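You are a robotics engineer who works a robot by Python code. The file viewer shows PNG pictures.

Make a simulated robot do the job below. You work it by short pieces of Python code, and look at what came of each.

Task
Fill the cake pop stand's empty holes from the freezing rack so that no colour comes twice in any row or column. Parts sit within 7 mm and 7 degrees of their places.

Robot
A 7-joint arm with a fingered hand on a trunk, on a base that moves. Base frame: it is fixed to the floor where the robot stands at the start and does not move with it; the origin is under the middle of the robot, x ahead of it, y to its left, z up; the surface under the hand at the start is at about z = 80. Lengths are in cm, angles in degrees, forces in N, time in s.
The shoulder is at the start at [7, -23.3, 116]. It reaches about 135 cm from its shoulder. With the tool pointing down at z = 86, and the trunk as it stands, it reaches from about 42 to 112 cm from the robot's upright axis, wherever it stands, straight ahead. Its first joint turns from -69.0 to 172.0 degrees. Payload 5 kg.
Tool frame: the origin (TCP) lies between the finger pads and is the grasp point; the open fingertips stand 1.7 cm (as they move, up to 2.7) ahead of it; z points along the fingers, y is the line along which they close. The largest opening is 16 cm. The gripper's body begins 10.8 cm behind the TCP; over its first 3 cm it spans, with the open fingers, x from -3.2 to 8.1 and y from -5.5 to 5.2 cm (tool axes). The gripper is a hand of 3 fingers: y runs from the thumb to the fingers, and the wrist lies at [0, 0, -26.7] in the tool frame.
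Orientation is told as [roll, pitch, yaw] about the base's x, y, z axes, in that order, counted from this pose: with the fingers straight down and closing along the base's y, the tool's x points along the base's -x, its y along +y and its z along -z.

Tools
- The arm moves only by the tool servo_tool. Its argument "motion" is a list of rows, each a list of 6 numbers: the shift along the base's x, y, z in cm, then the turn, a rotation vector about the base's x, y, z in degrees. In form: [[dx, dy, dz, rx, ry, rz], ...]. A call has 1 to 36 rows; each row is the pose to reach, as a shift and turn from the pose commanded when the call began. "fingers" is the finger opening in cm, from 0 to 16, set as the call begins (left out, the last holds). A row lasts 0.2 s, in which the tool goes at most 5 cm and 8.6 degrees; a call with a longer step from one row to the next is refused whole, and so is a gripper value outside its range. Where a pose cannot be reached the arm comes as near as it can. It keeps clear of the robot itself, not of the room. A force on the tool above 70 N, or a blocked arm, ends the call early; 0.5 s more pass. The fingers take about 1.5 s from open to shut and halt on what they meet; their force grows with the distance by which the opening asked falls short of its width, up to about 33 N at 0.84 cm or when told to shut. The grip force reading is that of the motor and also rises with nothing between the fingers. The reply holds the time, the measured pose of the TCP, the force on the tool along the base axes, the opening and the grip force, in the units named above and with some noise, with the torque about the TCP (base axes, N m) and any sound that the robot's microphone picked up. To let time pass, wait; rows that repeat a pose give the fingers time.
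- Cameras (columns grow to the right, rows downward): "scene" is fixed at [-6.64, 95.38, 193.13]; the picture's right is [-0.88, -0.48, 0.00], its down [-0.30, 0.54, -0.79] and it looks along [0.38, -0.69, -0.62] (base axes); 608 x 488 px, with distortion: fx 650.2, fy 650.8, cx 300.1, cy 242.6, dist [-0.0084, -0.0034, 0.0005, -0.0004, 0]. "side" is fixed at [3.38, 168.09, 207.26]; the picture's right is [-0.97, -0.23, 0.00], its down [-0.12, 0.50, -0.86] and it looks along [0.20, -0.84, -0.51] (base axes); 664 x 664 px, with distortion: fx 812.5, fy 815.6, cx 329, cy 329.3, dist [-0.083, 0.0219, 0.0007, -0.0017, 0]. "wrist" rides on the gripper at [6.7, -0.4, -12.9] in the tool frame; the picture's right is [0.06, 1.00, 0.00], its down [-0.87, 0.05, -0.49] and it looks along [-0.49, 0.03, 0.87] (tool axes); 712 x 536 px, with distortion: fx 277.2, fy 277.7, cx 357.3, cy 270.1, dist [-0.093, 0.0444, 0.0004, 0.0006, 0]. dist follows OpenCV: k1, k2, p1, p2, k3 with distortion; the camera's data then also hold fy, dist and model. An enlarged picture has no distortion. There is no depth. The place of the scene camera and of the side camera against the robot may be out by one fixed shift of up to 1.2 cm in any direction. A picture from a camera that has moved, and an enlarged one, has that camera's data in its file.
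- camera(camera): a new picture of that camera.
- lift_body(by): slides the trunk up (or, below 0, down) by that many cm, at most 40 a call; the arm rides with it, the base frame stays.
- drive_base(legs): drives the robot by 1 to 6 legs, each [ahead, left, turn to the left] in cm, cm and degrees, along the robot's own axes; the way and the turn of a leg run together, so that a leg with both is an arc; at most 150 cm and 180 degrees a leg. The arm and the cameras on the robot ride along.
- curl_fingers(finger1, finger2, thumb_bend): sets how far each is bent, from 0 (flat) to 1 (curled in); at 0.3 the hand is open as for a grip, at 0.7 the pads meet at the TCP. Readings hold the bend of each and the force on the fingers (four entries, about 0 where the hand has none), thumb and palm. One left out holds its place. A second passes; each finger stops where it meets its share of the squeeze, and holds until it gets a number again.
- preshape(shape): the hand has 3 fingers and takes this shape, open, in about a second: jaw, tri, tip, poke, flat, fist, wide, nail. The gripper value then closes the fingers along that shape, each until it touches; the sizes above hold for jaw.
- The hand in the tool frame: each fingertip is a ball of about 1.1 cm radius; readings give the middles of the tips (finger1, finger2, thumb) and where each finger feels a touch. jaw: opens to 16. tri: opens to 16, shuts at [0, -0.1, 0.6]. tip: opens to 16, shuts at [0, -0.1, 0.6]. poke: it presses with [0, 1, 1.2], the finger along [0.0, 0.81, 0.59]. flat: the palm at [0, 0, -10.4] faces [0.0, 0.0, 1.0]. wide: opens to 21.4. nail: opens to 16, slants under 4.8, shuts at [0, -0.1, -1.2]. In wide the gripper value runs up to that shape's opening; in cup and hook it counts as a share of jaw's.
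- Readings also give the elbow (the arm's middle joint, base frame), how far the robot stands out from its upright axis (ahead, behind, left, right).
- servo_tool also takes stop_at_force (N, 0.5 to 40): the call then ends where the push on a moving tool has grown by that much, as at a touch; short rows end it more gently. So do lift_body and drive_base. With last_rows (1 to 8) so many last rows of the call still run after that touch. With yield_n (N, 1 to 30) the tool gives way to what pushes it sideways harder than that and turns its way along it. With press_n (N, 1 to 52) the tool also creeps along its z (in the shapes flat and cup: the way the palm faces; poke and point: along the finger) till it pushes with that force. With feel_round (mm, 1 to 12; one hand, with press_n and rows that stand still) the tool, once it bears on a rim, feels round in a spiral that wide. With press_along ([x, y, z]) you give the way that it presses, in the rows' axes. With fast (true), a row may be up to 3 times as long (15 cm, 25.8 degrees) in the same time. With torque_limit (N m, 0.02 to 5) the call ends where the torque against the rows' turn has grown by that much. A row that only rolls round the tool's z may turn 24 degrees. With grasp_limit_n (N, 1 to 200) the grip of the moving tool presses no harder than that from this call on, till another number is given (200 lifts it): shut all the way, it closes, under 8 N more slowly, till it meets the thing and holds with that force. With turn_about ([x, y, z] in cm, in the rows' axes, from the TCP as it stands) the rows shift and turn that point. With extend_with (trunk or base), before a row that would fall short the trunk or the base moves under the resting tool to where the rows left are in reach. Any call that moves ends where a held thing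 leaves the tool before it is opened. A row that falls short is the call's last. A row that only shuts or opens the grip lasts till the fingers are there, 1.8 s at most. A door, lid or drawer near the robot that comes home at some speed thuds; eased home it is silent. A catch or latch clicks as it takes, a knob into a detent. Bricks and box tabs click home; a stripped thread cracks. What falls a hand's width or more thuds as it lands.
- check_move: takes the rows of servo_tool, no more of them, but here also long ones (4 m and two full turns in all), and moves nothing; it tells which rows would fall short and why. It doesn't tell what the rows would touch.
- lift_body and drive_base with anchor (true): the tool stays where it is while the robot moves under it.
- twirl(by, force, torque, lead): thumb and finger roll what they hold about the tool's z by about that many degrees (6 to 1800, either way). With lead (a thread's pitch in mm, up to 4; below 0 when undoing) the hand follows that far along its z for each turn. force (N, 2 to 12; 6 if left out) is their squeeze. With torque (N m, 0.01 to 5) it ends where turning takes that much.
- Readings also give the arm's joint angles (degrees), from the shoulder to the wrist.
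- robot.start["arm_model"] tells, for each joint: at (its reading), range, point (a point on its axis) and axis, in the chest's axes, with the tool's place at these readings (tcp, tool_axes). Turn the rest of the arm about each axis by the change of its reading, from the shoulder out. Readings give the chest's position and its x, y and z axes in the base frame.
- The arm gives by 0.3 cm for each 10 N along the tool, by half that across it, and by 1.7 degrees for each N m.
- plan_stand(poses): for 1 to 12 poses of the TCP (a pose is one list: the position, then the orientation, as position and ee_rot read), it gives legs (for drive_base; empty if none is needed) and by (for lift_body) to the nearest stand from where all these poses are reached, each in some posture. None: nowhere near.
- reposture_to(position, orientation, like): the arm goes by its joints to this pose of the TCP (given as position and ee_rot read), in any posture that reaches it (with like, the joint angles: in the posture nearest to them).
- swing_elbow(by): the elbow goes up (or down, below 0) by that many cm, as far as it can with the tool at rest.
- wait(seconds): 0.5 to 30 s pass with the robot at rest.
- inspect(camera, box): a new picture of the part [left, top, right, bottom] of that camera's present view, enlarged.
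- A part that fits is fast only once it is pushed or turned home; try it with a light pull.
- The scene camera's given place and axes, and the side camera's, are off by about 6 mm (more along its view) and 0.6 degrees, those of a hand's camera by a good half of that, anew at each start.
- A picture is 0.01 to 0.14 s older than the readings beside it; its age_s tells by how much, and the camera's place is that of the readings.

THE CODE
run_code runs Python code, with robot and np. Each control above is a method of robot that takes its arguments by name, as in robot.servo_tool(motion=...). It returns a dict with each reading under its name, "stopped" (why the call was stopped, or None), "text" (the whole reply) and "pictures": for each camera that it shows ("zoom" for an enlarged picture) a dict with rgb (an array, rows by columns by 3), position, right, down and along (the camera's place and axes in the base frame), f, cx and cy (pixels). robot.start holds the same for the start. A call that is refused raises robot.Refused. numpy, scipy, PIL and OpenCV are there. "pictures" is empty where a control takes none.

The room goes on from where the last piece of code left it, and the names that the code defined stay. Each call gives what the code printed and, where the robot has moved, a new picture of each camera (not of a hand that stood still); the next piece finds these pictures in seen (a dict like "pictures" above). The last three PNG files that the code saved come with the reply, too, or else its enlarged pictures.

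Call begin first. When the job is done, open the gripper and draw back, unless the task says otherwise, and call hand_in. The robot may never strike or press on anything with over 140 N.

Request:
begin()

```text
The code runs in /workdir/runs/start0.
t: 0.0
position: [63.44, -49.02, 116.45]
ee_rot: [0.0, 0.1, 0.0]
ft_force: [-0.4, -0.2, 0.4]
wrist_torque: [-0.02, 0.02, -0.02]
opening: 16.0
finger_force: 0.1
shape: jaw
bend: [0.3, 0.3, 0.3]
finger forces: [0.0, 0.1, 0.0, 0.0, 0.0, 0.0]
fingertips: [[1.56, 9.02, 0.7], [-1.49, 8.9, 0.7], [0.03, -9.22, 0.54]]
joint angles: [-12.9, 138.9, 18.7, 107.6, -71.5, 44.1, 39.3]
elbow: [20.09, -59.29, 157.18]
trunk travel left (down, up): [-55.0, 39.0]
robot x, y, heading: [0.41, 0.45, 0.1]
stands out: [69.8, 28.0, 28.0, 70.0]
chest position: [0.32, -0.66, 115.98]
chest axes: [[1.0, 0.0, -0.0029], [0.0, 1.0, 0.0048], [0.0029, -0.0048, 1.0]]
at 0 s; pictures: scene, wrist, side
```

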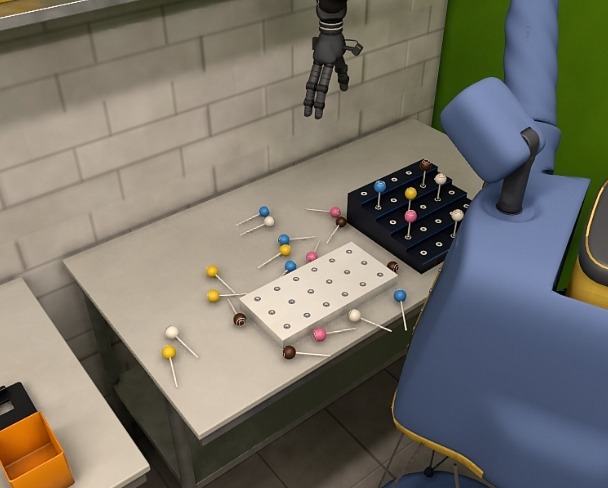

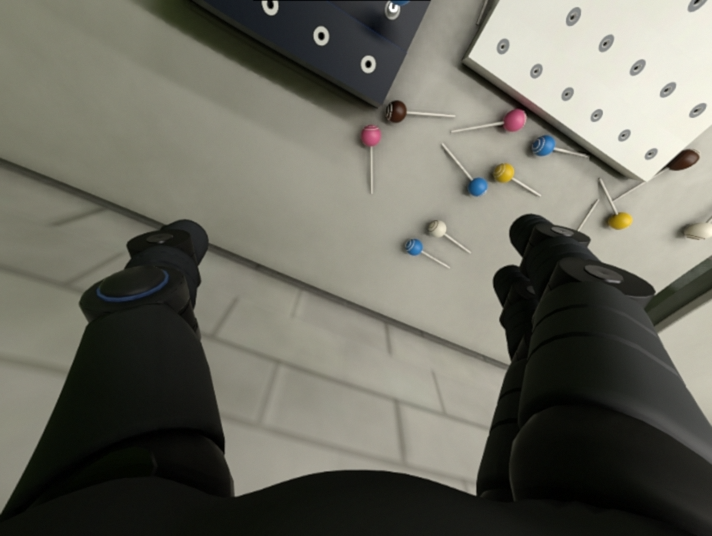

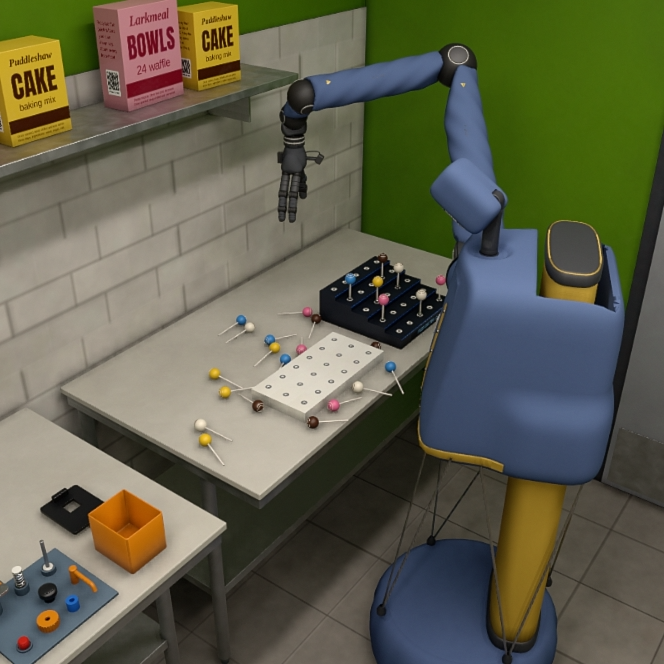

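```python
print(robot.start.keys())
print(robot.start['arm_model'])
from PIL import Image
import cv2
for k,v in robot.start['pictures'].items():
    print(k,{a:b for a,b in v.items() if a!='rgb'})
r=robot.inspect(camera='scene',box=[330,140,490,280]); Image.fromarray(r['pictures']['zoom']['rgb']).save('a.png')
r=robot.inspect(camera='side',box=[300,230,460,370]); Image.fromarray(r['pictures']['zoom']['rgb']).save('b.png')
r=robot.inspect(camera='scene',box=[140,180,440,410]); Image.fromarray(r['pictures']['zoom']['rgb']).save('c.png')
print(r['text'])
```

```text
dict_keys(['stopped', 'text', 't', 'position', 'ee_rot', 'ft_force', 'wrist_torque', 'opening', 'finger_force', 'shape', 'bend', 'finger forces', 'fingertips', 'joint angles', 'elbow', 'trunk travel left (down, up)', 'robot x, y, heading', 'stands out', 'chest position', 'chest axes', 'pictures', 'arm_model'])
{'at': [-12.87, 138.95, 18.65, 107.59, -71.49, 44.07, 39.27], 'range': [[-66.0, 170.0], [-23.0, 147.0], [-147.0, 147.0], [2.0, 144.0], [-84.0, 84.0], [-115.0, 115.0], [-172.0, 172.0]], 'point': [[6.66, -13.96, 0.14], [6.66, -22.76, 0.18], [9.46, -33.76, 12.63], [19.63, -58.53, 41.66], [58.45, -42.48, 34.65], [62.63, -47.62, 27.95], [62.66, -47.67, 22.45]], 'axis': [[0.0, -1.0, 0.0048], [-0.9755, 0.0011, 0.2199], [0.1658, -0.6532, 0.7388], [-0.1752, 0.7178, 0.6739], [0.4513, -0.5498, 0.7029], [0.7741, 0.6331, -0.0018], [0.0051, -0.0092, -0.9999]], 'slides': [False, False, False, False, False, False, False], 'tcp': [62.77, -47.86, 1.28], 'tool_axes': [[-1.0, -0.0001, -0.0051], [0.0, 1.0, -0.0092], [0.0051, -0.0092, -0.9999]]}
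scene {'position': array([ -6.64,  95.38, 193.13]), 'right': array([-0.8777, -0.4793,  0.    ]), 'down': array([-0.2954,  0.5408, -0.7876]), 'along': array([ 0.3775, -0.6912, -0.6162]), 'f': 650.2, 'cx': 300.1, 'cy': 242.6, 'fy': 650.8, 'dist': array([-0.0084, -0.0034,  0.0005, -0.0004,  0.    ]), 'model': 'radial', 'age_s': 0.124}
wrist {'position': array([ 56.65, -49.32, 129.2 ]), 'right': array([-6.160e-02,  9.981e-01,  6.000e-04]), 'down': array([0.8691, 0.0533, 0.4918]), 'along': array([ 0.4908,  0.0308, -0.8706]), 'f': 277.2, 'cx': 357.3, 'cy': 270.1, 'fy': 277.7, 'dist': array([-0.093 ,  0.0444,  0.0004,  0.0006,  0.    ]), 'model': 'radial', 'age_s': 0.107}
side {'position': array([  3.38, 168.09, 207.26]), 'right': array([-0.9733, -0.2297,  0.    ]), 'down': array([-0.1174,  0.4976, -0.8594]), 'along': array([ 0.1974, -0.8365, -0.5113]), 'f': 812.5, 'cx': 329.0, 'cy': 329.3, 'fy': 815.6, 'dist': array([-0.083 ,  0.0219,  0.0007, -0.0017,  0.    ]), 'model': 'radial', 'age_s': 0.109}
2.02 times; it has an f, cx and cy of its own
at 0 s; pictures: a.png, b.png, c.png
```

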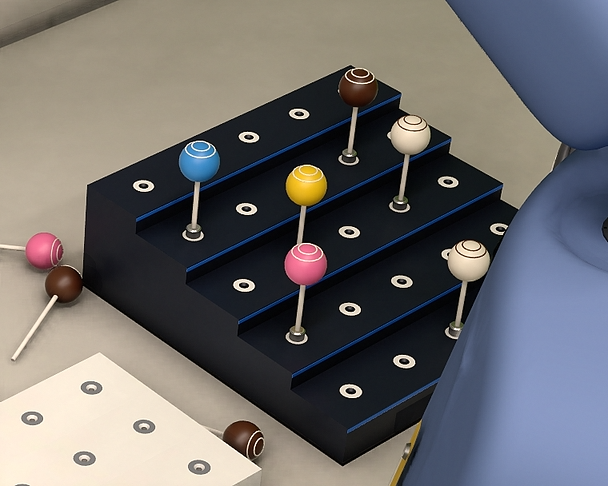

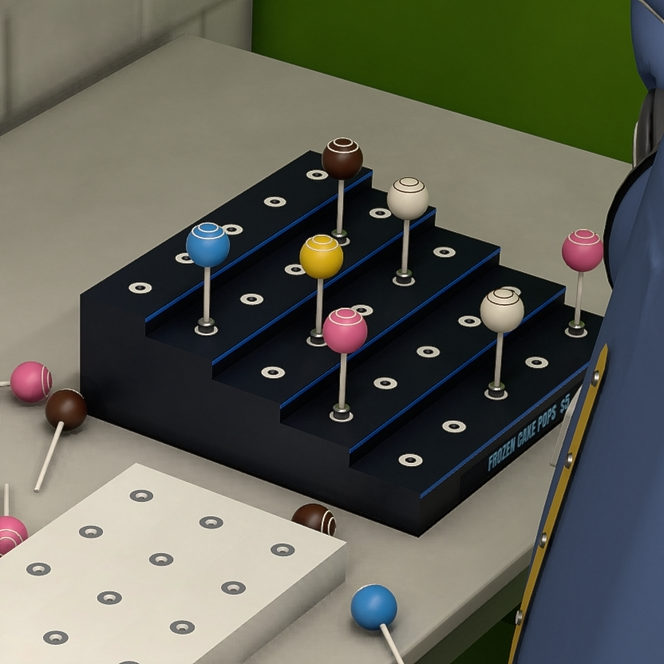

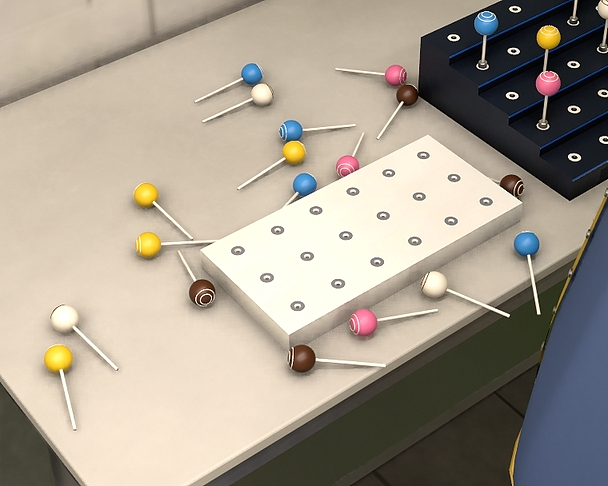

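```python
import time
from scipy.spatial.transform import Rotation as Rot
np.set_printoptions(precision=2,suppress=True,linewidth=160)
def KD(c):
    K=np.array([[c['f'],0,c['cx']],[0,c.get('fy',c['f']),c['cy']],[0,0,1.]])
    D=np.array(c['dist'],float) if c.get('dist') is not None else np.zeros(5)
    return K,D
def Rc(c): return np.array([c['right'],c['down'],c['along']],float)
def ray(c,uv):
    K,D=KD(c)
    p=cv2.undistortPointsIter(np.array(uv,float).reshape(-1,1,2),K,D,None,None,(3,50,1e-9)).reshape(-1,2)
    d=np.c_[p,np.ones(len(p))]@Rc(c)
    d/=np.linalg.norm(d,axis=1)[:,None]
    return d[0] if np.ndim(uv)==1 else d
def proj(c,P):
    K,D=KD(c)
    q=(np.array(P,float).reshape(-1,3)-c['position'])@Rc(c).T
    uv=cv2.projectPoints(q,np.zeros(3),np.zeros(3),K,D)[0].reshape(-1,2)
    return uv[0] if np.ndim(P)==1 else uv
def onz(c,uv,z):
    d=ray(c,uv); p=np.array(c['position'])
    return p+d*(z-p[2])/d[2]
def tri(obs):
    A=np.zeros((3,3));b=np.zeros(3)
    for c,uv in obs:
        d=ray(c,uv);M=np.eye(3)-np.outer(d,d);A+=M;b+=M@c['position']
    P=np.linalg.solve(A,b)
    return P,[float(np.linalg.norm(np.cross(P-c['position'],ray(c,uv)))) for c,uv in obs]
S=robot.start['pictures']
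za=robot.inspect(camera='scene',box=[330,140,490,280])['pictures']['zoom']
zb=robot.inspect(camera='side',box=[300,230,460,370])['pictures']['zoom']
zc=r['pictures']['zoom']
print({a:b for a,b in za.items() if a!='rgb'},za['rgb'].shape, zb['rgb'].shape)
for n,a,b in [('h00',(143,185),(140,288)),('h03',(298,114),(275,201)),('h20',(243,285),(273,372)),('h40',(350,391),(410,460)),('h41',(403,361),(454,426)),('h24',(448,182),(444,252)),('blue',(199,161),(208,245)),('pink',(305,263),(345,330)),('pinkT',(44,251),(31,382)),('brownT',(63,284),(66,410))]:
    print(n,tri([(za,a),(zb,b)]))
for n,a,b in [('blue',(264,211),(413,247)),('white',(269,221),(437,228)),('pink',(335,212),(371,135)),('brown',(340,222),(396,112)),('yel',(212,271),(620,221))]:
    print(n,tri([(S['scene'],a),(S['wrist'],b)]))
for uv in [(64,259),(200,437),(413,118)]:
    print(onz(S['scene'],uv,80))
```

```text
{'position': array([ -6.64,  95.38, 193.13]), 'right': array([-0.88, -0.48,  0.  ]), 'down': array([-0.3 ,  0.54, -0.79]), 'along': array([ 0.38, -0.69, -0.62]), 'f': 2258.6, 'cx': -78.4, 'cy': 356.5, 'age_s': 0.124} (486, 608, 3) (664, 664, 3)
h00 (array([ 54.58, -56.25,  85.06]), [0.2302931947972446, 0.23029319479726829])
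h03 (array([ 47.39, -74.37,  84.54]), [0.31131558079005456, 0.31131558079006155])
h20 (array([ 42.89, -50.85,  82.02]), [0.3003962930804446, 0.3003962930804451])
h40 (array([ 31.39, -46.04,  78.58]), [0.3798950027137475, 0.3798950027137513])
h41 (array([ 28.97, -52.  ,  78.46]), [0.37306516707054393, 0.3730651670705386])
h24 (array([ 33.53, -76.67,  80.31]), [0.403098347121916, 0.403098347121929])
blue (array([ 48.75, -53.76,  90.75]), [0.2145322894699373, 0.21453228946991315])
pink (array([ 37.21, -48.8 ,  87.49]), [0.26451193854747257, 0.2645119385474703])
pinkT (array([ 62.84, -54.27,  76.63]), [0.3279802097888764, 0.3279802097888874])
brownT (array([ 58.98, -50.19,  76.92]), [0.2984445349253347, 0.2984445349253682])
blue (array([ 77.89, -37.46,  81.95]), [0.18905488410563467, 0.18905488410561513])
white (array([ 73.84, -33.68,  82.1 ]), [0.2523696542256321, 0.25236965422561425])
pink (array([ 59.17, -46.95,  82.13]), [0.17723920573216143, 0.17723920573215093])
brown (array([ 55.75, -43.41,  81.96]), [0.2325058934285093, 0.23250589342849773])
yel (array([70.4 , -3.02, 86.47]), [1.8563666643428782, 1.8563666643428587])
[115.92   5.83  80.  ]
[49.74 34.83 80.  ]
[  61.82 -118.16   80.  ]
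at 0 s; pictures: 005_zoom.png, 006_zoom.png
```

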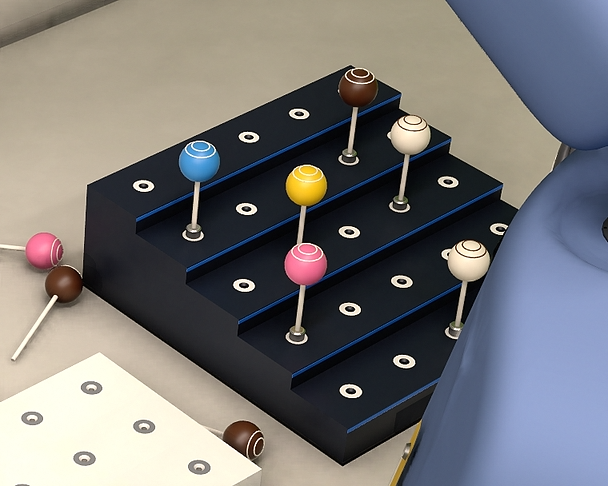

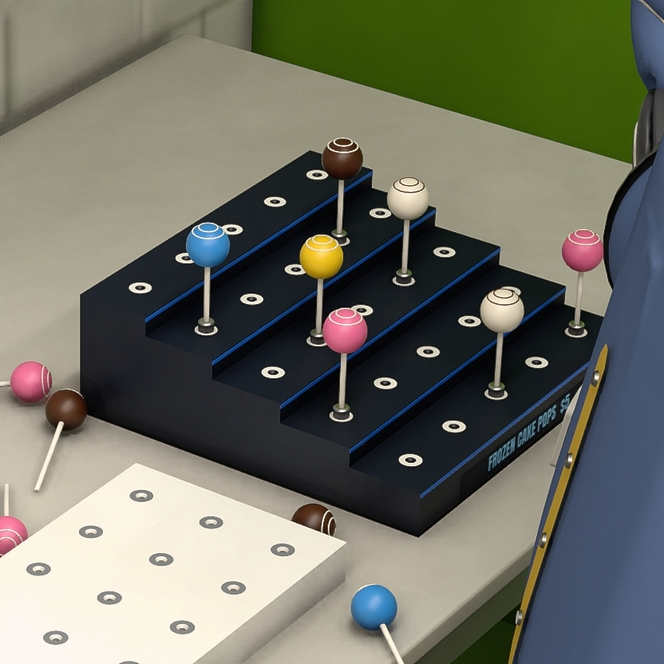

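```python
R0=np.diag([-1.,1,-1])
def eul2R(e): return Rot.from_euler('xyz',e,degrees=True).as_matrix()@R0
def R2eul(R): return Rot.from_matrix(R@R0.T).as_euler('xyz',degrees=True)
def rv(v): return Rot.from_rotvec(np.radians(v)).as_matrix()
def Rz(a): return rv([0,0,a])
last=dict(robot.start)
def upd(r):
    global last
    last=r
    return r
def pose(r=None):
    r=r or last
    return np.array(r['position'],float),eul2R(r['ee_rot'])
def rows_to(p0,Ra,p1,Rb,step=4.0,astep=7.0,nmin=1):
    w=Rot.from_matrix(Rb@Ra.T).as_rotvec(degrees=True); d=np.array(p1)-p0
    n=int(max(nmin,np.ceil(np.linalg.norm(d)/step),np.ceil(np.linalg.norm(w)/astep)))
    return [list(map(float,np.r_[d*(i+1)/n,w*(i+1)/n])) for i in range(n)]
def brief(r):
    print('t',r['t'],'pos',r['position'],'rot',r['ee_rot'],'F',r['ft_force'],'open',r['opening'],'gf',r['finger_force'],'stop',r['stopped'],'q',r['joint angles'])
def chk(p1,Rb):
    p0,Ra=pose()
    return robot.check_move(motion=rows_to(p0,Ra,p1,Rb,step=8,astep=15))
# shelf
for a,b in [((0,30),(0,0))]: pass
c=S['side']
U=np.array([0.916,-0.40,0]);V=np.array([0.40,0.916,0])
def onplane(c,uv,n,d):
    rr=ray(c,uv);p=np.array(c['position']);return p+rr*(d-p@n)/(rr@n)
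for uv in [(62,388),(259,498),(345,229)]:
    P=onz(c,uv,80);print('table',P,P@U,P@V)
for uv in [(240,62),(250,120),(213,115)]:
    P=onplane(c,uv,U,105);print('wall',P,P@U,P@V)
for z in (135,140,145):
    P=onz(c,(297,73),z);Q=onz(c,(0,167),z);print(z,P@U,P@V,Q@U,Q@V)
for p,yaw in [((35,-55,112),-24),((45,-25,108),-24),((55,0,108),-24),((45,-40,110),-90)]:
    print(p,yaw,chk(np.array(p,float),Rz(yaw)@R0)['text'])
r=robot.inspect(camera='side',box=[230,90,370,230])
```

```text
table [116.78   7.37  80.  ] 104.02497382046316 53.46462405977211
table [50.82 36.45 80.  ] 31.971832197915074 53.71932934104297
table [  63.85 -115.13   80.  ] 104.53525743042637 -79.92283310879047
wall [ 85.82 -65.97 152.87] 104.99999999999999 -26.095086205462987
wall [ 84.54 -68.89 134.52] 105.00000000000001 -29.288457439941592
wall [ 90.94 -54.25 139.79] 105.0 -13.318272832861547
135 130.76840929335003 -84.64358816827009 129.83628052062332 43.22570884542472
140 117.28181025561477 -68.03924079985948 116.41417973729762 50.98219453284346
145 103.79521121787948 -51.434893431448835 102.99207895397188 58.738680220262175
(35, -55, 112) -24 every row is in reach
fingertips at the last pose, as now bent (base frame): [[37.2, -46.0, 111.3], [39.9, -47.2, 111.4], [31.1, -63.3, 111.6]]
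(45, -25, 108) -24 every row is in reach
fingertips at the last pose, as now bent (base frame): [[47.2, -16.0, 107.3], [49.9, -17.2, 107.4], [41.1, -33.3, 107.6]]
(55, 0, 108) -24 would fall short: row 6, 7 (row 6: joint 2, 5 at its end (1 is at the shoulder); short by 1.4 cm and 1.0 degrees; another posture of the arm reaches the last pose; with extend_with the robot looks for a place from which the rows are in reach)
fingertips at the last pose, as now bent (base frame): [[57.2, 9.0, 107.3], [59.9, 7.8, 107.4], [51.1, -8.3, 107.6]]
(45, -40, 110) -90 every row is in reach
fingertips at the last pose, as now bent (base frame): [[53.9, -38.4, 109.3], [53.9, -41.4, 109.4], [35.7, -39.9, 109.6]]
at 0 s; pictures: scene, wrist, side, 011_zoom.png
```

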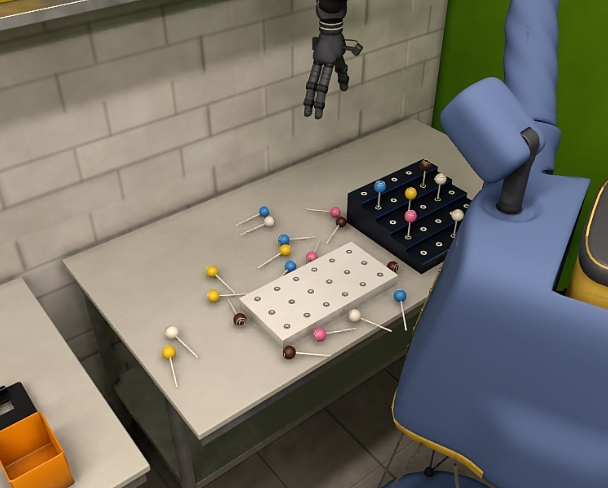

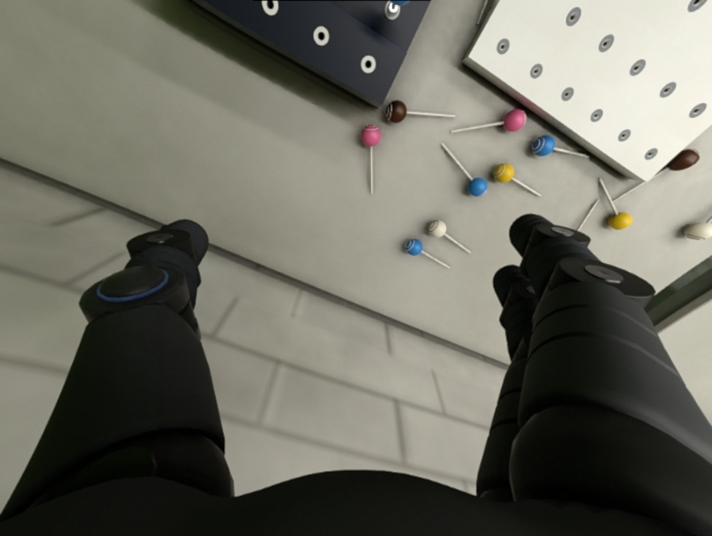

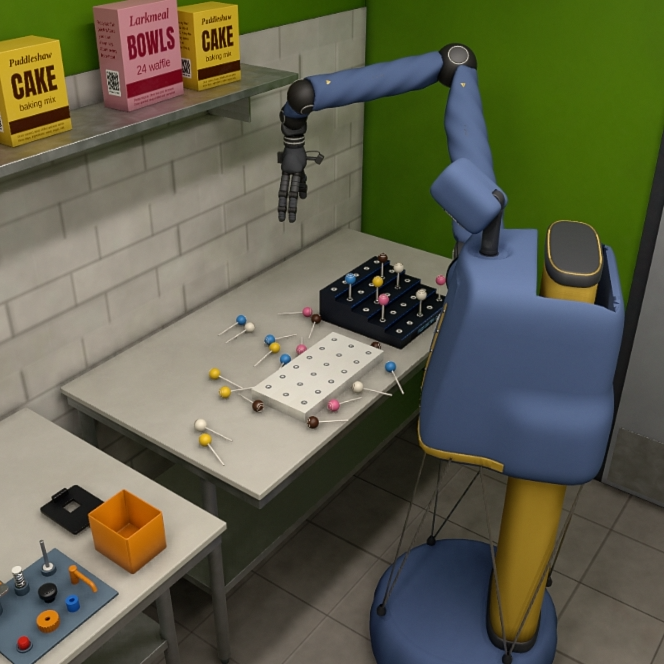

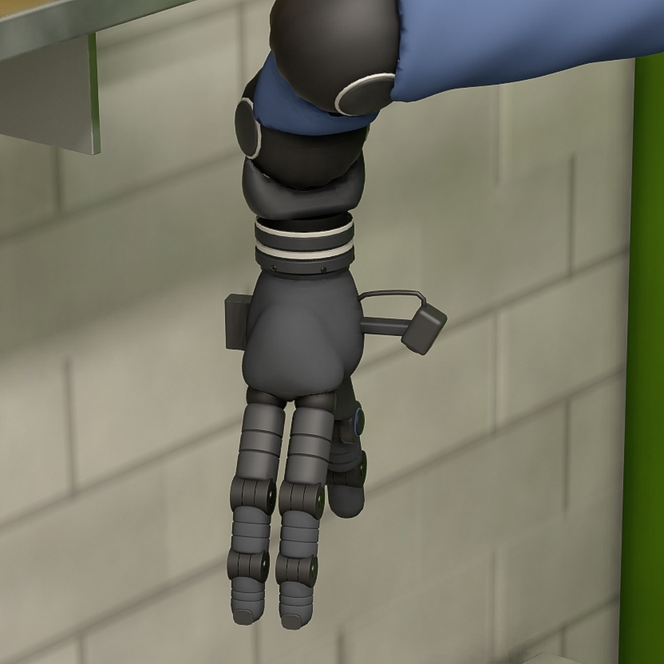

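```python
def goto(p1,Rb=None,step=4.0,astep=7.0,check=True,hold=1,quiet=False,**kw):
    p0,Ra=pose()
    if Rb is None: Rb=Ra
    rows=rows_to(p0,Ra,np.array(p1,float),Rb,step,astep)
    assert len(rows)+hold<=36,len(rows)
    if check:
        t=robot.check_move(motion=rows)['text']
        if not t.startswith('every row'):
            raise RuntimeError(t)
    r=upd(robot.servo_tool(motion=rows+[rows[-1]]*hold,**kw))
    if not quiet: brief(r)
    if r['stopped'] and 'stop_at_force' not in kw: raise RuntimeError(r['text'])
    return r
def save(c,name): Image.fromarray(c['rgb'] if isinstance(c,dict) else c).save(name)
views=[]
def snap(boxes=()):
    w=upd(robot.wait(seconds=0.5))
    r=robot.camera(camera='wrist')
    v=dict(full=r['pictures']['wrist'],pose=pose(w),z=[robot.inspect(camera='wrist',box=list(b))['pictures']['zoom'] for b in boxes])
    views.append(v); return v
v=snap()
r=goto((37,-57,108),Rz(-24)@R0)
print(r['text'])
v=snap([(178,0,534,268)])
print(robot.camera(camera='wrist').keys())
print({a:b for a,b in v['full'].items() if a!='rgb'})
print({a:b for a,b in v['z'][0].items() if a!='rgb'})
```

```text
t 3.4 pos [36.84, -56.68, 108.21] rot [-0.1, 0.0, -23.9] F [0.8, -0.4, -0.1] open 16.01 gf 0.0 stop None q [25.4, 133.0, -15.3, 134.4, -71.2, 37.1, 58.9]
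t: 3.4
position: [36.84, -56.68, 108.21]
ee_rot: [-0.1, 0.0, -23.9]
ft_force: [0.8, -0.4, -0.1]
wrist_torque: [-0.02, 0.03, 0.01]
opening: 16.01
finger_force: 0.0
shape: jaw
bend: [0.3, 0.3, 0.3]
finger forces: [0.0, 0.0, 0.0, 0.0, 0.0, 0.0]
fingertips: [[1.47, 8.98, 0.54], [-1.53, 9.0, 0.56], [0.03, -9.22, 0.54]]
joint angles: [25.4, 133.0, -15.3, 134.4, -71.2, 37.1, 58.9]
elbow: [-5.89, -65.14, 151.63]
joints allow a turn about the tool's z of: [110.0, -230.0]
trunk travel left (down, up): [-55.0, 39.0]
robot x, y, heading: [0.41, 0.45, 0.1]
stands out: [43.4, 28.0, 28.0, 75.8]
chest position: [0.11, -0.65, 115.92]
chest axes: [[1.0, -0.0001, -0.0009], [0.0001, 1.0, 0.0053], [0.0009, -0.0053, 1.0]]
dict_keys(['stopped', 'text', 'taken', 'pictures'])
{'position': array([ 30.55, -54.42, 121.11]), 'right': array([ 0.35,  0.94, -0.  ]), 'down': array([ 0.82, -0.3 ,  0.49]), 'along': array([ 0.46, -0.17, -0.87]), 'f': 277.2, 'cx': 357.3, 'cy': 270.1, 'fy': 277.7, 'dist': array([-0.09,  0.04,  0.  ,  0.  ,  0.  ]), 'model': 'radial', 'age_s': 0.109}
{'position': array([ 30.55, -54.42, 121.11]), 'right': array([ 0.35,  0.94, -0.  ]), 'down': array([ 0.82, -0.3 ,  0.49]), 'along': array([ 0.46, -0.17, -0.87]), 'f': 529.9, 'cx': 359.1, 'cy': 542.2, 'age_s': 0.109}
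at 4 s; pictures: scene, wrist, side, 019_zoom.png
```

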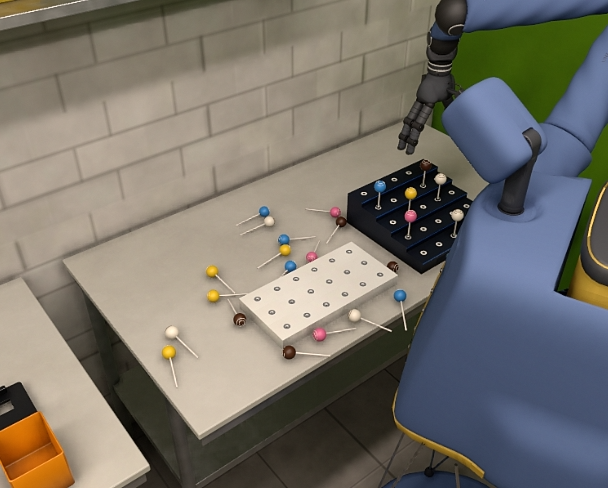

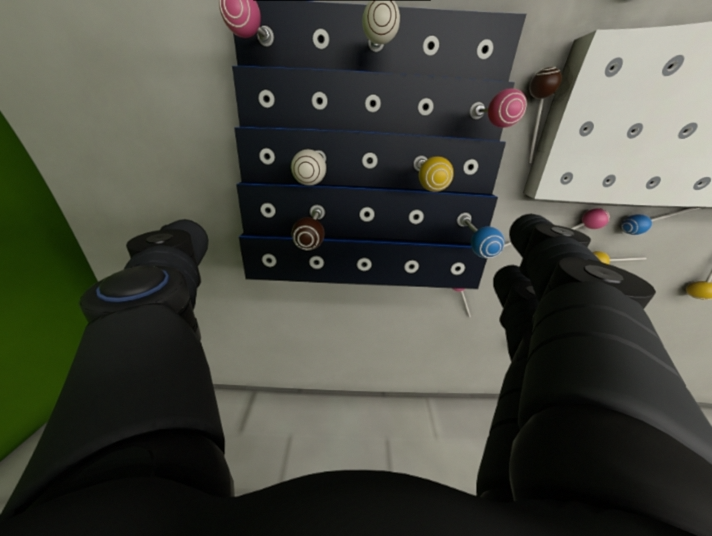

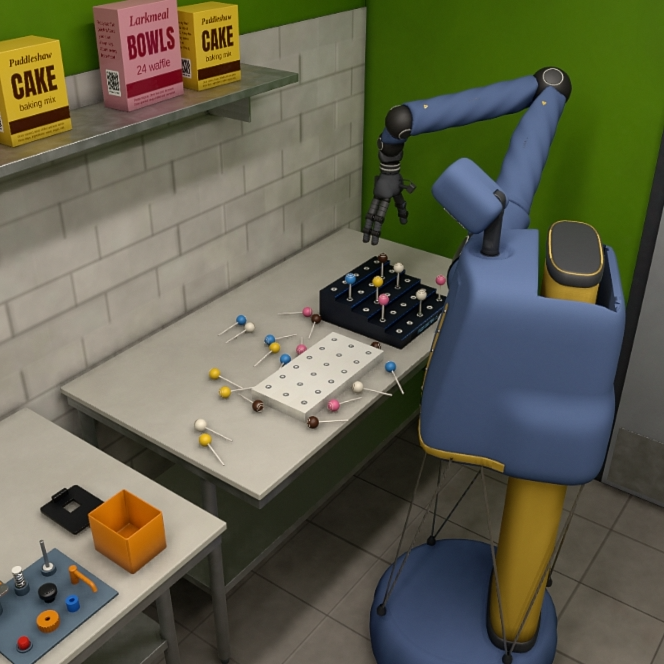

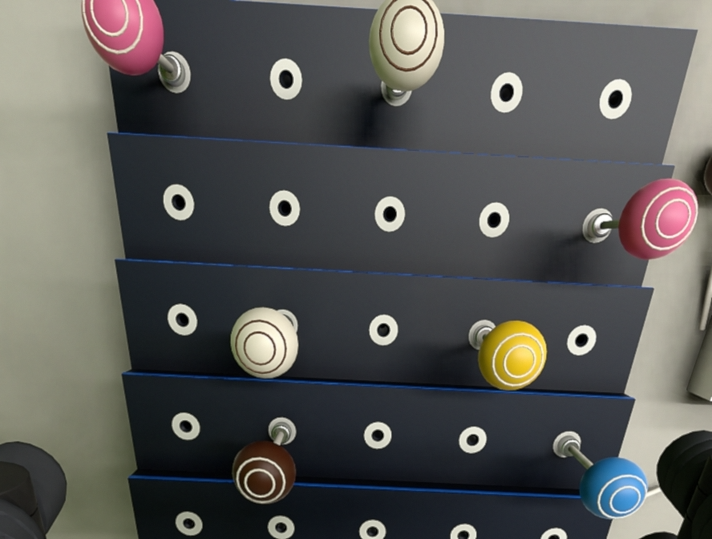

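```python
import itertools
giv={(1,0):'B',(1,3):'C',(2,1):'Y',(2,3):'W',(3,0):'P',(4,2):'W',(4,4):'P'}  # C = chocolate
sols=[]
def solve(g):
    for i in range(5):
        for j in range(5):
            if (i,j) not in g:
                for c in 'BCYWP':
                    if all(g.get((i,k))!=c and g.get((k,j))!=c for k in range(5)):
                        solve({**g,(i,j):c})
                return
    sols.append(g)
solve(giv)
print(len(sols))
for s in sols[:4]:
    print('\n'.join(' '.join(s[i,j] for j in range(5)) for i in range(5)));print()
z=robot.inspect(camera='wrist',box=[340,70,460,160]); save(z['pictures']['zoom'],'a.png')
z=robot.inspect(camera='wrist',box=[570,30,690,150]); save(z['pictures']['zoom'],'b.png')
r=goto((44,-40,106),Rz(-24)@R0); v=snap()
r=goto((48,-22,104),Rz(-24)@R0); v=snap()
```

```text
1
W B C P Y
B P Y C W
C Y P W B
P W B Y C
Y C W B P

t 5.6 pos [44.01, -40.09, 105.94] rot [-0.2, -0.3, -23.9] F [-1.0, 0.3, 0.8] open 16.01 gf 0.0 stop None q [2.8, 134.4, 11.9, 140.7, -59.2, 36.0, 88.6]
t 8.2 pos [48.06, -22.15, 103.96] rot [0.2, 0.2, -24.4] F [-0.2, 0.6, 0.0] open 16.01 gf 0.1 stop None q [-24.5, 138.8, 47.0, 140.9, -58.6, 33.4, 115.2]
at 9 s; pictures: scene, wrist, side, a.png, b.png
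```

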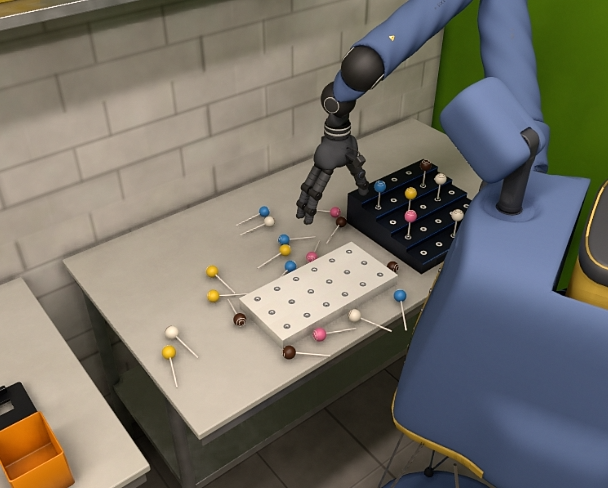

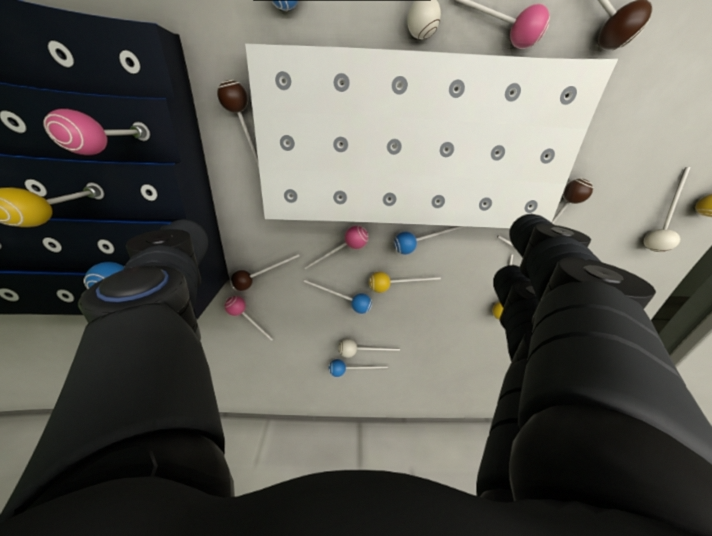

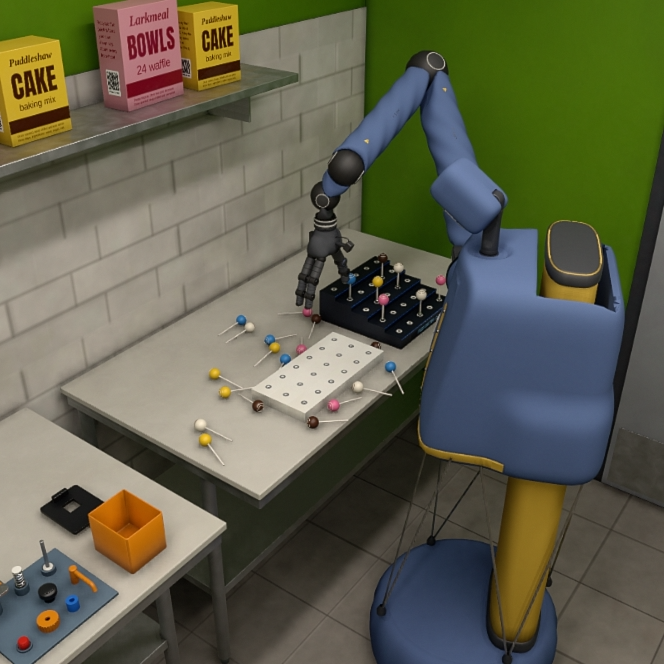

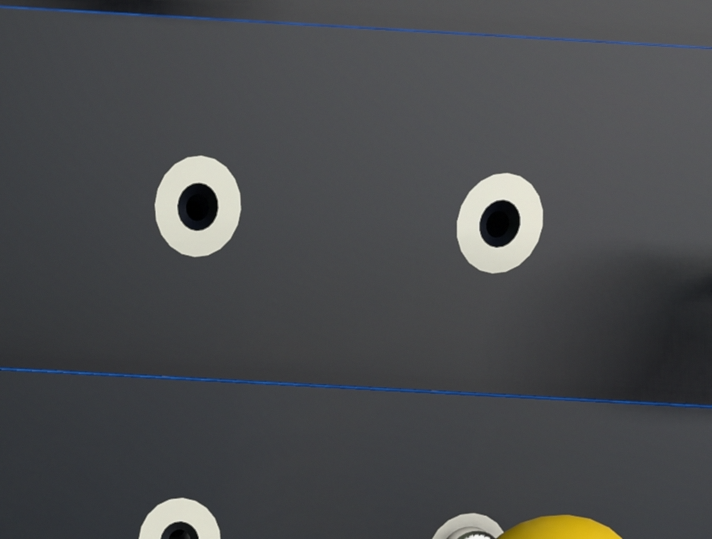

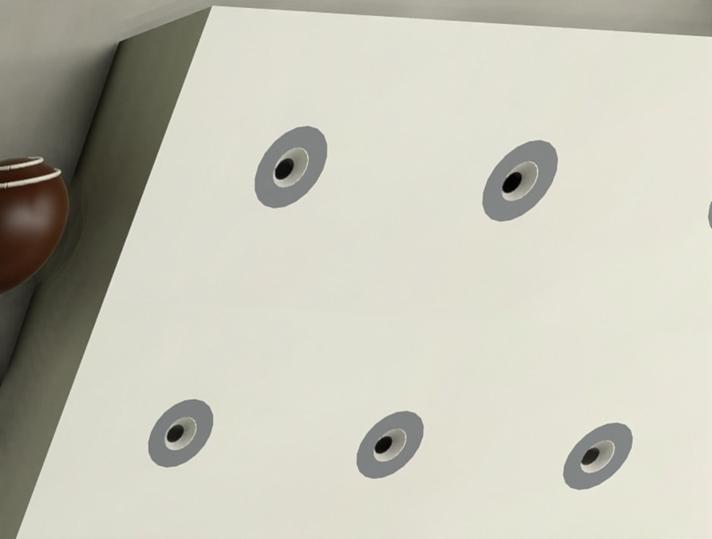

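```python
SOL=sols[0]
am=robot.start['arm_model']
Q0=np.array(am['at']);QL=np.array(am['range']);PT=np.array(am['point']);AX=np.array(am['axis']);AX/=np.linalg.norm(AX,axis=1)[:,None]
def orth(R):
    u,s,vt=np.linalg.svd(R);return u@vt
TCP0=np.array(am['tcp']);TR0=orth(np.array(am['tool_axes']).T)
def rod(a,t):
    K=np.array([[0,-a[2],a[1]],[a[2],0,-a[0]],[-a[1],a[0],0]]);return np.eye(3)+np.sin(t)*K+(1-np.cos(t))*K@K
def chest(r=None):
    r=r or last
    return np.array(r['chest position'],float),orth(np.array(r['chest axes']).T)
def fk(q,ch):
    t,R=ch[0].copy(),ch[1].copy();pts=[];axs=[]
    for i in range(7):
        pts.append(R@PT[i]+t);axs.append(R@AX[i])
        Ri=rod(AX[i],np.radians(q[i]-Q0[i]))
        t=t+R@(PT[i]-Ri@PT[i]);R=R@Ri
    return R@TCP0+t,R@TR0,np.array(pts),np.array(axs)
p,R,pts,axs=fk(last['joint angles'],chest())
print(p,R2eul(R),last['position'],last['ee_rot'],pts[3],last['elbow'])
QM=QL.mean(1);QH=(QL[:,1]-QL[:,0])/2
def ik(p1,R1,q,ch,it=80,center=0.15):
    q=np.array(q,float)
    for k in range(it):
        p,R,pts,axs=fk(q,ch)
        e=np.r_[p1-p,30*Rot.from_matrix(R1@R.T).as_rotvec()]
        J=np.r_[np.cross(axs,p-pts).T,30*axs.T]
        Ji=J.T@np.linalg.inv(J@J.T+1.0*np.eye(6))
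        n=np.linalg.norm(e)
        dq=Ji@(e*min(1,15/max(n,1e-9)))
        if k<it-8:
            g=-((q-QM)/QH)**5*center*2
            dq+=(np.eye(7)-np.linalg.pinv(J)@J)@g
        q=np.clip(q+np.degrees(dq),QL[:,0],QL[:,1])
    return q,n,np.min(np.minimum(q-QL[:,0],QL[:,1]-q))
# rough pops from the scene zoom
raw=[('B',(252,73),(195,101)),('W',(262,93),(203,121)),('P',(396,75),(335,69)),('C',(407,94),(378,138)),('B',(290,130),(355,125)),('Y',(294,153),(238,189)),('P',(347,165),(363,133)),('B',(304,184),(270,220)),('Y',(146,194),(192,238)),('Y',(148,244),(215,242)),('C',(202,292),(179,251)),('W',(65,318),(117,370)),('Y',(58,358),(74,429)),('C',(301,358),(385,365)),('P',(363,322),(437,311)),('W',(434,284),(509,316)),('B',(526,243),(538,313)),('C',(512,186),(455,172))]
pops=[]
for i,(c,a,b) in enumerate(raw):
    A=onz(zc,a,81.7);B=onz(zc,b,80.2);d=B-A
    pops.append(dict(col=c,c=A,t=B))
    print(i,c,A,B,'len %.1f az %.0f'%(np.linalg.norm(d),np.degrees(np.arctan2(d[1],d[0]))),'u %.1f v %.1f'%(A@U,A@V))
for uv in [(202,251),(429,135),(523,201),(290,333)]:
    P=onz(zc,uv,83.5);print(P,P@U,P@V)
```

```text
[ 47.73 -21.65 104.24] [  0.12  -0.07 -24.43] [48.07, -22.15, 103.96] [0.2, 0.2, -24.4] [ 27.61 -58.2  155.07] [27.52, -58.01, 155.09]
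0 B [ 78.2 -37.9  81.7] [ 82.94 -29.76  80.2 ] len 9.5 az 60 u 86.8 v -3.4
1 W [ 74.37 -34.33  81.7 ] [ 79.35 -26.3   80.2 ] len 9.6 az 58 u 81.9 v -1.7
2 P [ 59.46 -47.55  81.7 ] [ 69.02 -46.5   80.2 ] len 9.7 az 6 u 73.5 v -19.8
3 C [ 56.   -44.08  81.7 ] [ 55.87 -34.68  80.2 ] len 9.5 az 91 u 68.9 v -18.0
4 B [ 66.53 -28.72  81.7 ] [ 60.05 -35.78  80.2 ] len 9.7 az -133 u 72.4 v 0.3
5 Y [ 63.53 -24.57  81.7 ] [ 67.21 -16.    80.2 ] len 9.4 az 67 u 68.0 v 2.9
6 P [ 56.04 -25.74  81.7 ] [ 58.22 -34.69  80.2 ] len 9.3 az -76 u 61.6 v -1.2
7 B [ 59.15 -19.55  81.7 ] [ 60.35 -12.72  80.2 ] len 7.1 az 80 u 62.0 v 5.8
8 Y [76.21 -7.93 81.7 ] [67.29 -5.02 80.2 ] len 9.5 az 162 u 73.0 v 23.2
9 Y [70.51 -0.14 81.7 ] [64.33 -5.79 80.2 ] len 8.5 az -138 u 64.6 v 28.1
10 C [60.03  3.74 81.7 ] [67.4  -2.22 80.2 ] len 9.6 az -39 u 53.5 v 27.4
11 W [71.75 15.02 81.7 ] [62.61 17.66 80.2 ] len 9.6 az 164 u 59.7 v 42.5
12 Y [68.61 20.42 81.7 ] [61.73 26.82 80.2 ] len 9.5 az 137 u 54.7 v 46.1
13 C [44.48  7.24 81.7 ] [36.24  2.4  80.2 ] len 9.7 az -150 u 37.8 v 24.4
14 P [40.9  -1.09 81.7 ] [34.63 -8.22 80.2 ] len 9.6 az -131 u 37.9 v 15.4
15 W [ 36.29 -10.77  81.7 ] [ 26.79 -11.56  80.2 ] len 9.7 az -175 u 37.6 v 4.7
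16 B [ 29.29 -22.86  81.7 ] [ 23.95 -13.67  80.2 ] len 10.7 az 120 u 36.0 v -9.2
17 C [ 35.01 -32.26  81.7 ] [ 43.42 -33.02  80.2 ] len 8.6 az -5 u 45.0 v -15.5
[62.78 -0.71 83.5 ] 57.792333743863495 24.463082088078185
[ 48.28 -34.78  83.5 ] 58.13423426045225 -12.548710046930363
[ 31.98 -28.12  83.5 ] 40.54576828667895 -12.963327921744192
[46.62  5.96 83.5 ] 40.3170514144113 24.110390869711964
at 9 s; pictures: none, as the robot has not moved
```

```python
A=[]
for i in range(8):
    r=upd(robot.wait(seconds=0.5)); c=robot.camera(camera='wrist')['pictures']['wrist']
    A.append(np.r_[r['position'],r['ee_rot'],c['position'],c['along']*57.3,r['ft_force']])
A=np.array(A);print(A);print(A.std(0))
def toolR(az,tilt):
    # az: azimuth of tool -x when upright; tilt>0 leans the fingers' direction toward az
    return Rz(az)@rv([0,-tilt,0])@R0
print(toolR(0,20)[:,2])
def stance(u,v,head,z):
    return (u*U+v*V+np.array([0,0,z]),Rz(head))
seeds=[np.array([0,110,10,100,-40,40,a]) for a in (-120,0,120)]+[np.array([20,70,0,90,0,-40,a]) for a in (-120,0,120)]
def best(p,R,ch):
    out=[]
    for s in seeds:
        q,n,m=ik(p,R,s,ch,it=50)
        if n<0.3: out.append((m,q))
    return max(out,key=lambda x:x[0]) if out else (-1,None)
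t0=time.time()
for st in [(-15,12,-24,130),(-22,12,-24,125)]:
    ch=stance(*st);print(st)
    for i,P in enumerate(pops):
        d=P['t']-P['c'];az=np.degrees(np.arctan2(d[1],d[0]))
        m,q=best(P['c'],toolR(az,15),ch);print(i,round(m),None if q is None else q.round())
    for (u,v) in [(55,5),(45,-30),(45,-55),(70,-30),(70,-55)]:
        m,q=best(u*U+v*V+[0,0,93],toolR(156,-65),ch);print('ins',u,v,round(m),None if q is None else q.round())
print(time.time()-t0)
```

```text
[[ 48.07 -22.15 103.96   0.2    0.2  -24.4   41.84 -19.84 116.93  26.28  -9.73 -49.98   0.8    0.2   -0.4 ]
 [ 48.07 -22.15 103.96   0.2    0.2  -24.4   41.84 -19.84 116.93  26.28  -9.73 -49.98  -0.4    0.2   -0.4 ]
 [ 48.07 -22.15 103.96   0.2    0.2  -24.4   41.84 -19.84 116.93  26.28  -9.73 -49.98  -0.1    0.6    0.2 ]
 [ 48.07 -22.15 103.96   0.2    0.2  -24.4   41.84 -19.84 116.93  26.28  -9.73 -49.98  -0.7    0.4   -0.5 ]
 [ 48.07 -22.15 103.96   0.2    0.2  -24.4   41.84 -19.84 116.93  26.28  -9.73 -49.98  -0.3    0.1    0.3 ]
 [ 48.07 -22.15 103.96   0.2    0.2  -24.4   41.84 -19.84 116.93  26.28  -9.73 -49.98  -0.5   -0.2    0.2 ]
 [ 48.07 -22.15 103.96   0.2    0.2  -24.4   41.84 -19.84 116.93  26.28  -9.73 -49.98  -1.    -0.9    0.2 ]
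 [ 48.07 -22.15 103.96   0.2    0.2  -24.4   41.84 -19.84 116.93  26.28  -9.73 -49.98  -0.5   -1.1   -0.1 ]]
[0.   0.   0.   0.   0.   0.   0.   0.   0.   0.   0.   0.   0.5  0.57 0.31]
[ 0.34  0.   -0.94]
(-15, 12, -24, 130)
0 17 [  87.   19. -105.   47.  -67.   20.  -51.]
1 19 [  87.   24. -103.   62.  -65.   14.  -42.]
2 20 [ 83.  47. -96.  87. -64.  -6.   9.]
3 16 [  91.   41. -109.   79.  -68.   19.  -76.]
4 3 [  94.   11. -117.   68.  -81.   10.  164.]
5 21 [  87.   32. -103.   88.  -63.    7.  -34.]
6 11 [  97.   23. -118.  101.  -73.   -9.  130.]
7 21 [  88.   31. -104.   94.  -63.    8.  -41.]
8 12 [  95.  -11. -135.   45.  -68.   47. -128.]
9 -1 None
10 -1 None
11 3 [  95.  -20. -124.   52.  -69.   39. -114.]
12 9 [  92.  -14. -113.   64.  -67.   27.  -80.]
13 -1 None
14 -1 None
15 -1 None
16 1 [-65. 143.  32. 126. -39.   8. -67.]
17 4 [-62. 138.  27. 130. -34. -20.  51.]
ins 55 5 11 [  57.   40.  -82.  133.  -45.  -93. -141.]
ins 45 -30 3 [-20.  24.  27. 141. -45. -46. 147.]
ins 45 -55 23 [-19.  30.  49. 121. -59. -23. 147.]
ins 70 -30 28 [ 11.   7.  24. 116. -46. -57. 122.]
ins 70 -55 25 [ 14.  26.  34.  98. -59. -39. 130.]
(-22, 12, -24, 125)
0 16 [  71.    2.   14.   18.  -64.  -87. -116.]
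1 16 [  90.   15. -108.   44.  -68.   25.  -49.]
2 19 [ 89.  41. -99.  77. -65.   0.   6.]
3 14 [  95.   34. -114.   66.  -70.   28.  -80.]
4 1 [  95.    5. -120.   52.  -83.   16.  153.]
5 20 [  92.   27. -105.   77.  -64.   15.  -38.]
6 11 [ 101.   21. -118.   92.  -73.   -3.  123.]
7 20 [  93.   27. -107.   85.  -64.   15.  -45.]
8 -1 None
9 -1 None
10 14 [ 100.    1. -114.   93.  -70.   -5.  107.]
11 -1 None
12 4 [  96.  -19. -119.   51.  -67.   39.  -87.]
13 -1 None
14 -1 None
15 -1 None
16 3 [-61. 144.  36. 120. -43.  18. -69.]
17 8 [-58. 138.  31. 124. -38. -10.  51.]
ins 55 5 16 [  45.   34.  -55.  128.  -62.  -89. -146.]
ins 45 -30 6 [ -8.  31.  22. 138. -54. -51. 161.]
ins 45 -55 19 [-10.  37.  44. 118. -61. -27. 153.]
ins 70 -30 28 [ 21.   5.  24. 109. -46. -62. 118.]
ins 70 -55 23 [ 25.  23.  35.  91. -61. -46. 126.]
5.823762893676758
at 13 s; pictures: scene, wrist, side
```

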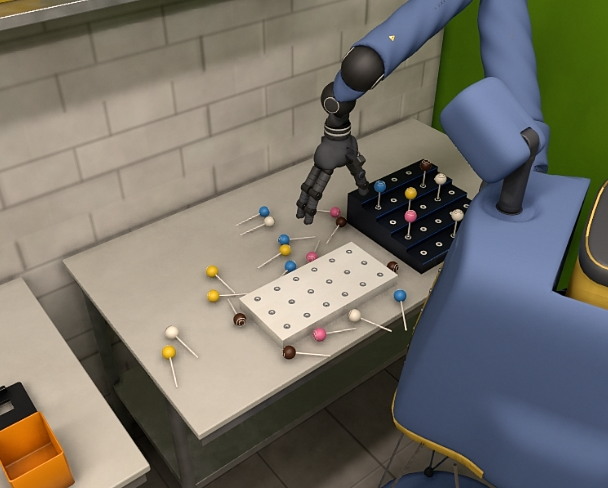

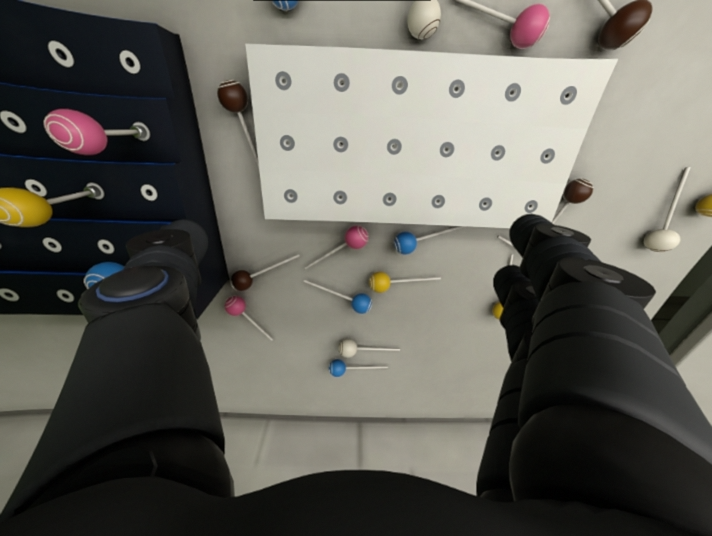

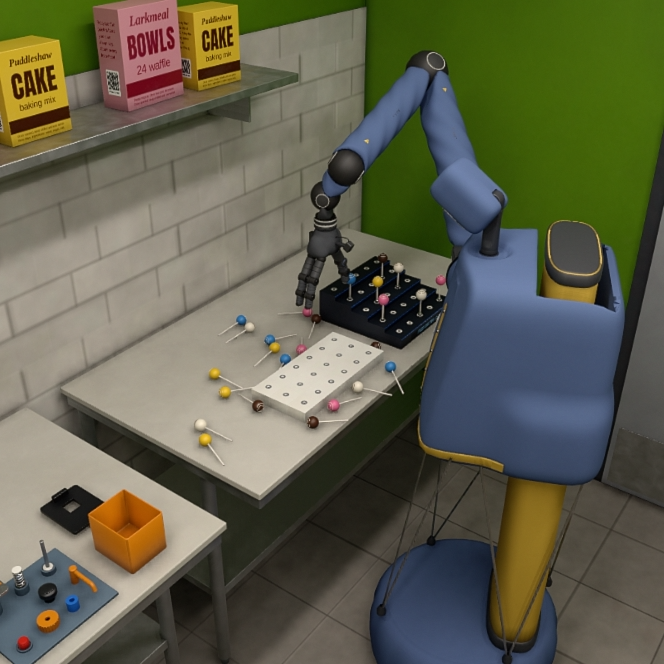

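```python
for z in (75,80,85):
    P=onz(S['scene'],(150,470),z);Q=onz(S['side'],(227,524),z);print('table2 corner',z,P@U,P@V,Q@U,Q@V)
for uv in [(357,235),(445,262)]:
    pass
P=onplane(S['side'],(364,150),U,105);print('room corner',P@U,P@V,P[2])
seeds=[np.array([0,110,10,100,-40,40,a]) for a in (-100,100)]+[np.array([60,60,-70,90,-50,0,a]) for a in (-100,100)]
def uvz(u,v,z): return u*U+v*V+np.array([0,0,z])
for st in [(-10,22,-15,130),(-14,20,-5,125),(-12,10,0,130),(-15,20,-10,116)]:
    ch=stance(*st);o=[]
    for i,P in enumerate(pops):
        d=P['t']-P['c'];az=np.degrees(np.arctan2(d[1],d[0]))
        o.append((i,round(best(P['c'],toolR(az,15),ch)[0]),round(best(P['c'],toolR(az+180,-15),ch)[0])))
    print(st,o)
    print(' stand',[round(best(uvz(u,v,98),toolR(-24,0),ch)[0]) for (u,v) in [(45,-30),(45,-55),(70,-30),(70,-55)]])
    print(' rack top',[round(best(uvz(u,v,95),toolR(-24,0),ch)[0]) for (u,v) in [(43,-9),(55,-9),(43,20),(55,20)]])
    for a in (-70,-45,-24,0,30,60,90):
        print('  az',a,'cam up',[round(best(uvz(u,v,93),toolR(a+180,-65),ch)[0]) for (u,v) in [(55,-9),(55,20)]],'cam down',[round(best(uvz(u,v,93),toolR(a,65),ch)[0]) for (u,v) in [(55,-9),(55,20)]])
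```

```text
table2 corner 75 34.39109383754675 62.49438974996024 35.89628396871811 60.65074248396465
table2 corner 80 31.063178242966767 63.43478127836285 32.11448282064922 64.22974208762543
table2 corner 85 27.73526264838678 64.37517280676543 28.332681672580343 67.80874169128624
room corner 105.00000000000003 -92.49549286282132 108.123430759947
(-10, 22, -15, 130) [(0, 18, 15), (1, 19, 15), (2, 20, 11), (3, 13, 12), (4, 3, 8), (5, 19, 16), (6, 8, 9), (7, 18, 17), (8, 15, 13), (9, 12, 12), (10, 13, 14), (11, 17, 16), (12, 20, 18), (13, 16, 16), (14, 13, 13), (15, 11, 11), (16, 10, 10), (17, 10, 9)]
 stand [18, 28, 18, 22]
 rack top [5, 17, 9, 15]
  az -70 cam up [-1, -1] cam down [3, -1]
  az -45 cam up [1, -1] cam down [1, -1]
  az -24 cam up [1, 5] cam down [1, 5]
  az 0 cam up [6, 3] cam down [6, 3]
  az 30 cam up [20, 9] cam down [19, 9]
  az 60 cam up [33, 22] cam down [34, 22]
  az 90 cam up [19, 30] cam down [20, 37]
(-14, 20, -5, 125) [(0, 16, 13), (1, 16, 14), (2, 23, 17), (3, 18, 17), (4, 2, 5), (5, 16, 14), (6, 10, 9), (7, 15, 14), (8, 12, 11), (9, 11, 10), (10, 12, 13), (11, 16, 15), (12, 19, 18), (13, 15, 14), (14, 11, 11), (15, 8, 9), (16, 8, 8), (17, 7, 7)]
 stand [18, 22, 22, 26]
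 rack top [5, 20, 9, 11]
  az -70 cam up [-1, -1] cam down [1, -1]
  az -45 cam up [-1, -1] cam down [-1, -1]
  az -24 cam up [-1, 2] cam down [-1, 2]
  az 0 cam up [4, -1] cam down [4, -1]
  az 30 cam up [18, 6] cam down [17, 6]
  az 60 cam up [26, 18] cam down [31, 20]
  az 90 cam up [30, 31] cam down [33, 36]
(-12, 10, 0, 130) [(0, 19, 15), (1, 19, 15), (2, 21, 21), (3, 16, 15), (4, -1, 7), (5, 19, 16), (6, 6, 7), (7, 18, 16), (8, 14, 12), (9, 16, 11), (10, 12, 13), (11, 17, 16), (12, 20, 18), (13, 16, 15), (14, 14, 13), (15, 11, 11), (16, 5, 5), (17, 3, 3)]
 stand [8, 20, 26, 29]
 rack top [0, 15, 11, 13]
  az -70 cam up [-1, -1] cam down [0, -1]
  az -45 cam up [-1, -1] cam down [-1, -1]
  az -24 cam up [-1, 0] cam down [-1, 1]
  az 0 cam up [0, 3] cam down [0, 3]
  az 30 cam up [11, 7] cam down [11, 7]
  az 60 cam up [24, 18] cam down [26, 18]
  az 90 cam up [39, 34] cam down [39, 34]
(-15, 20, -10, 116) [(0, 14, 11), (1, 14, 11), (2, 23, 13), (3, 18, 19), (4, 2, 5), (5, 14, 12), (6, 6, 6), (7, 14, 13), (8, 12, 10), (9, 9, 10), (10, 13, 14), (11, 16, 15), (12, 19, 18), (13, 16, 15), (14, 11, 11), (15, 8, 8), (16, 8, 8), (17, 6, 6)]
 stand [19, 18, 15, 17]
 rack top [8, 17, 13, 12]
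  az -70 cam up [-1, 0] cam down [-1, -1]
  az -45 cam up [-1, 1] cam down [-1, -1]
  az -24 cam up [-1, 1] cam down [-1, 1]
  az 0 cam up [-1, -1] cam down [1, -1]
  az 30 cam up [12, -1] cam down [16, 5]
  az 60 cam up [25, 13] cam down [31, 20]
  az 90 cam up [26, 28] cam down [30, 36]
at 13 s; pictures: none, as the robot has not moved
```

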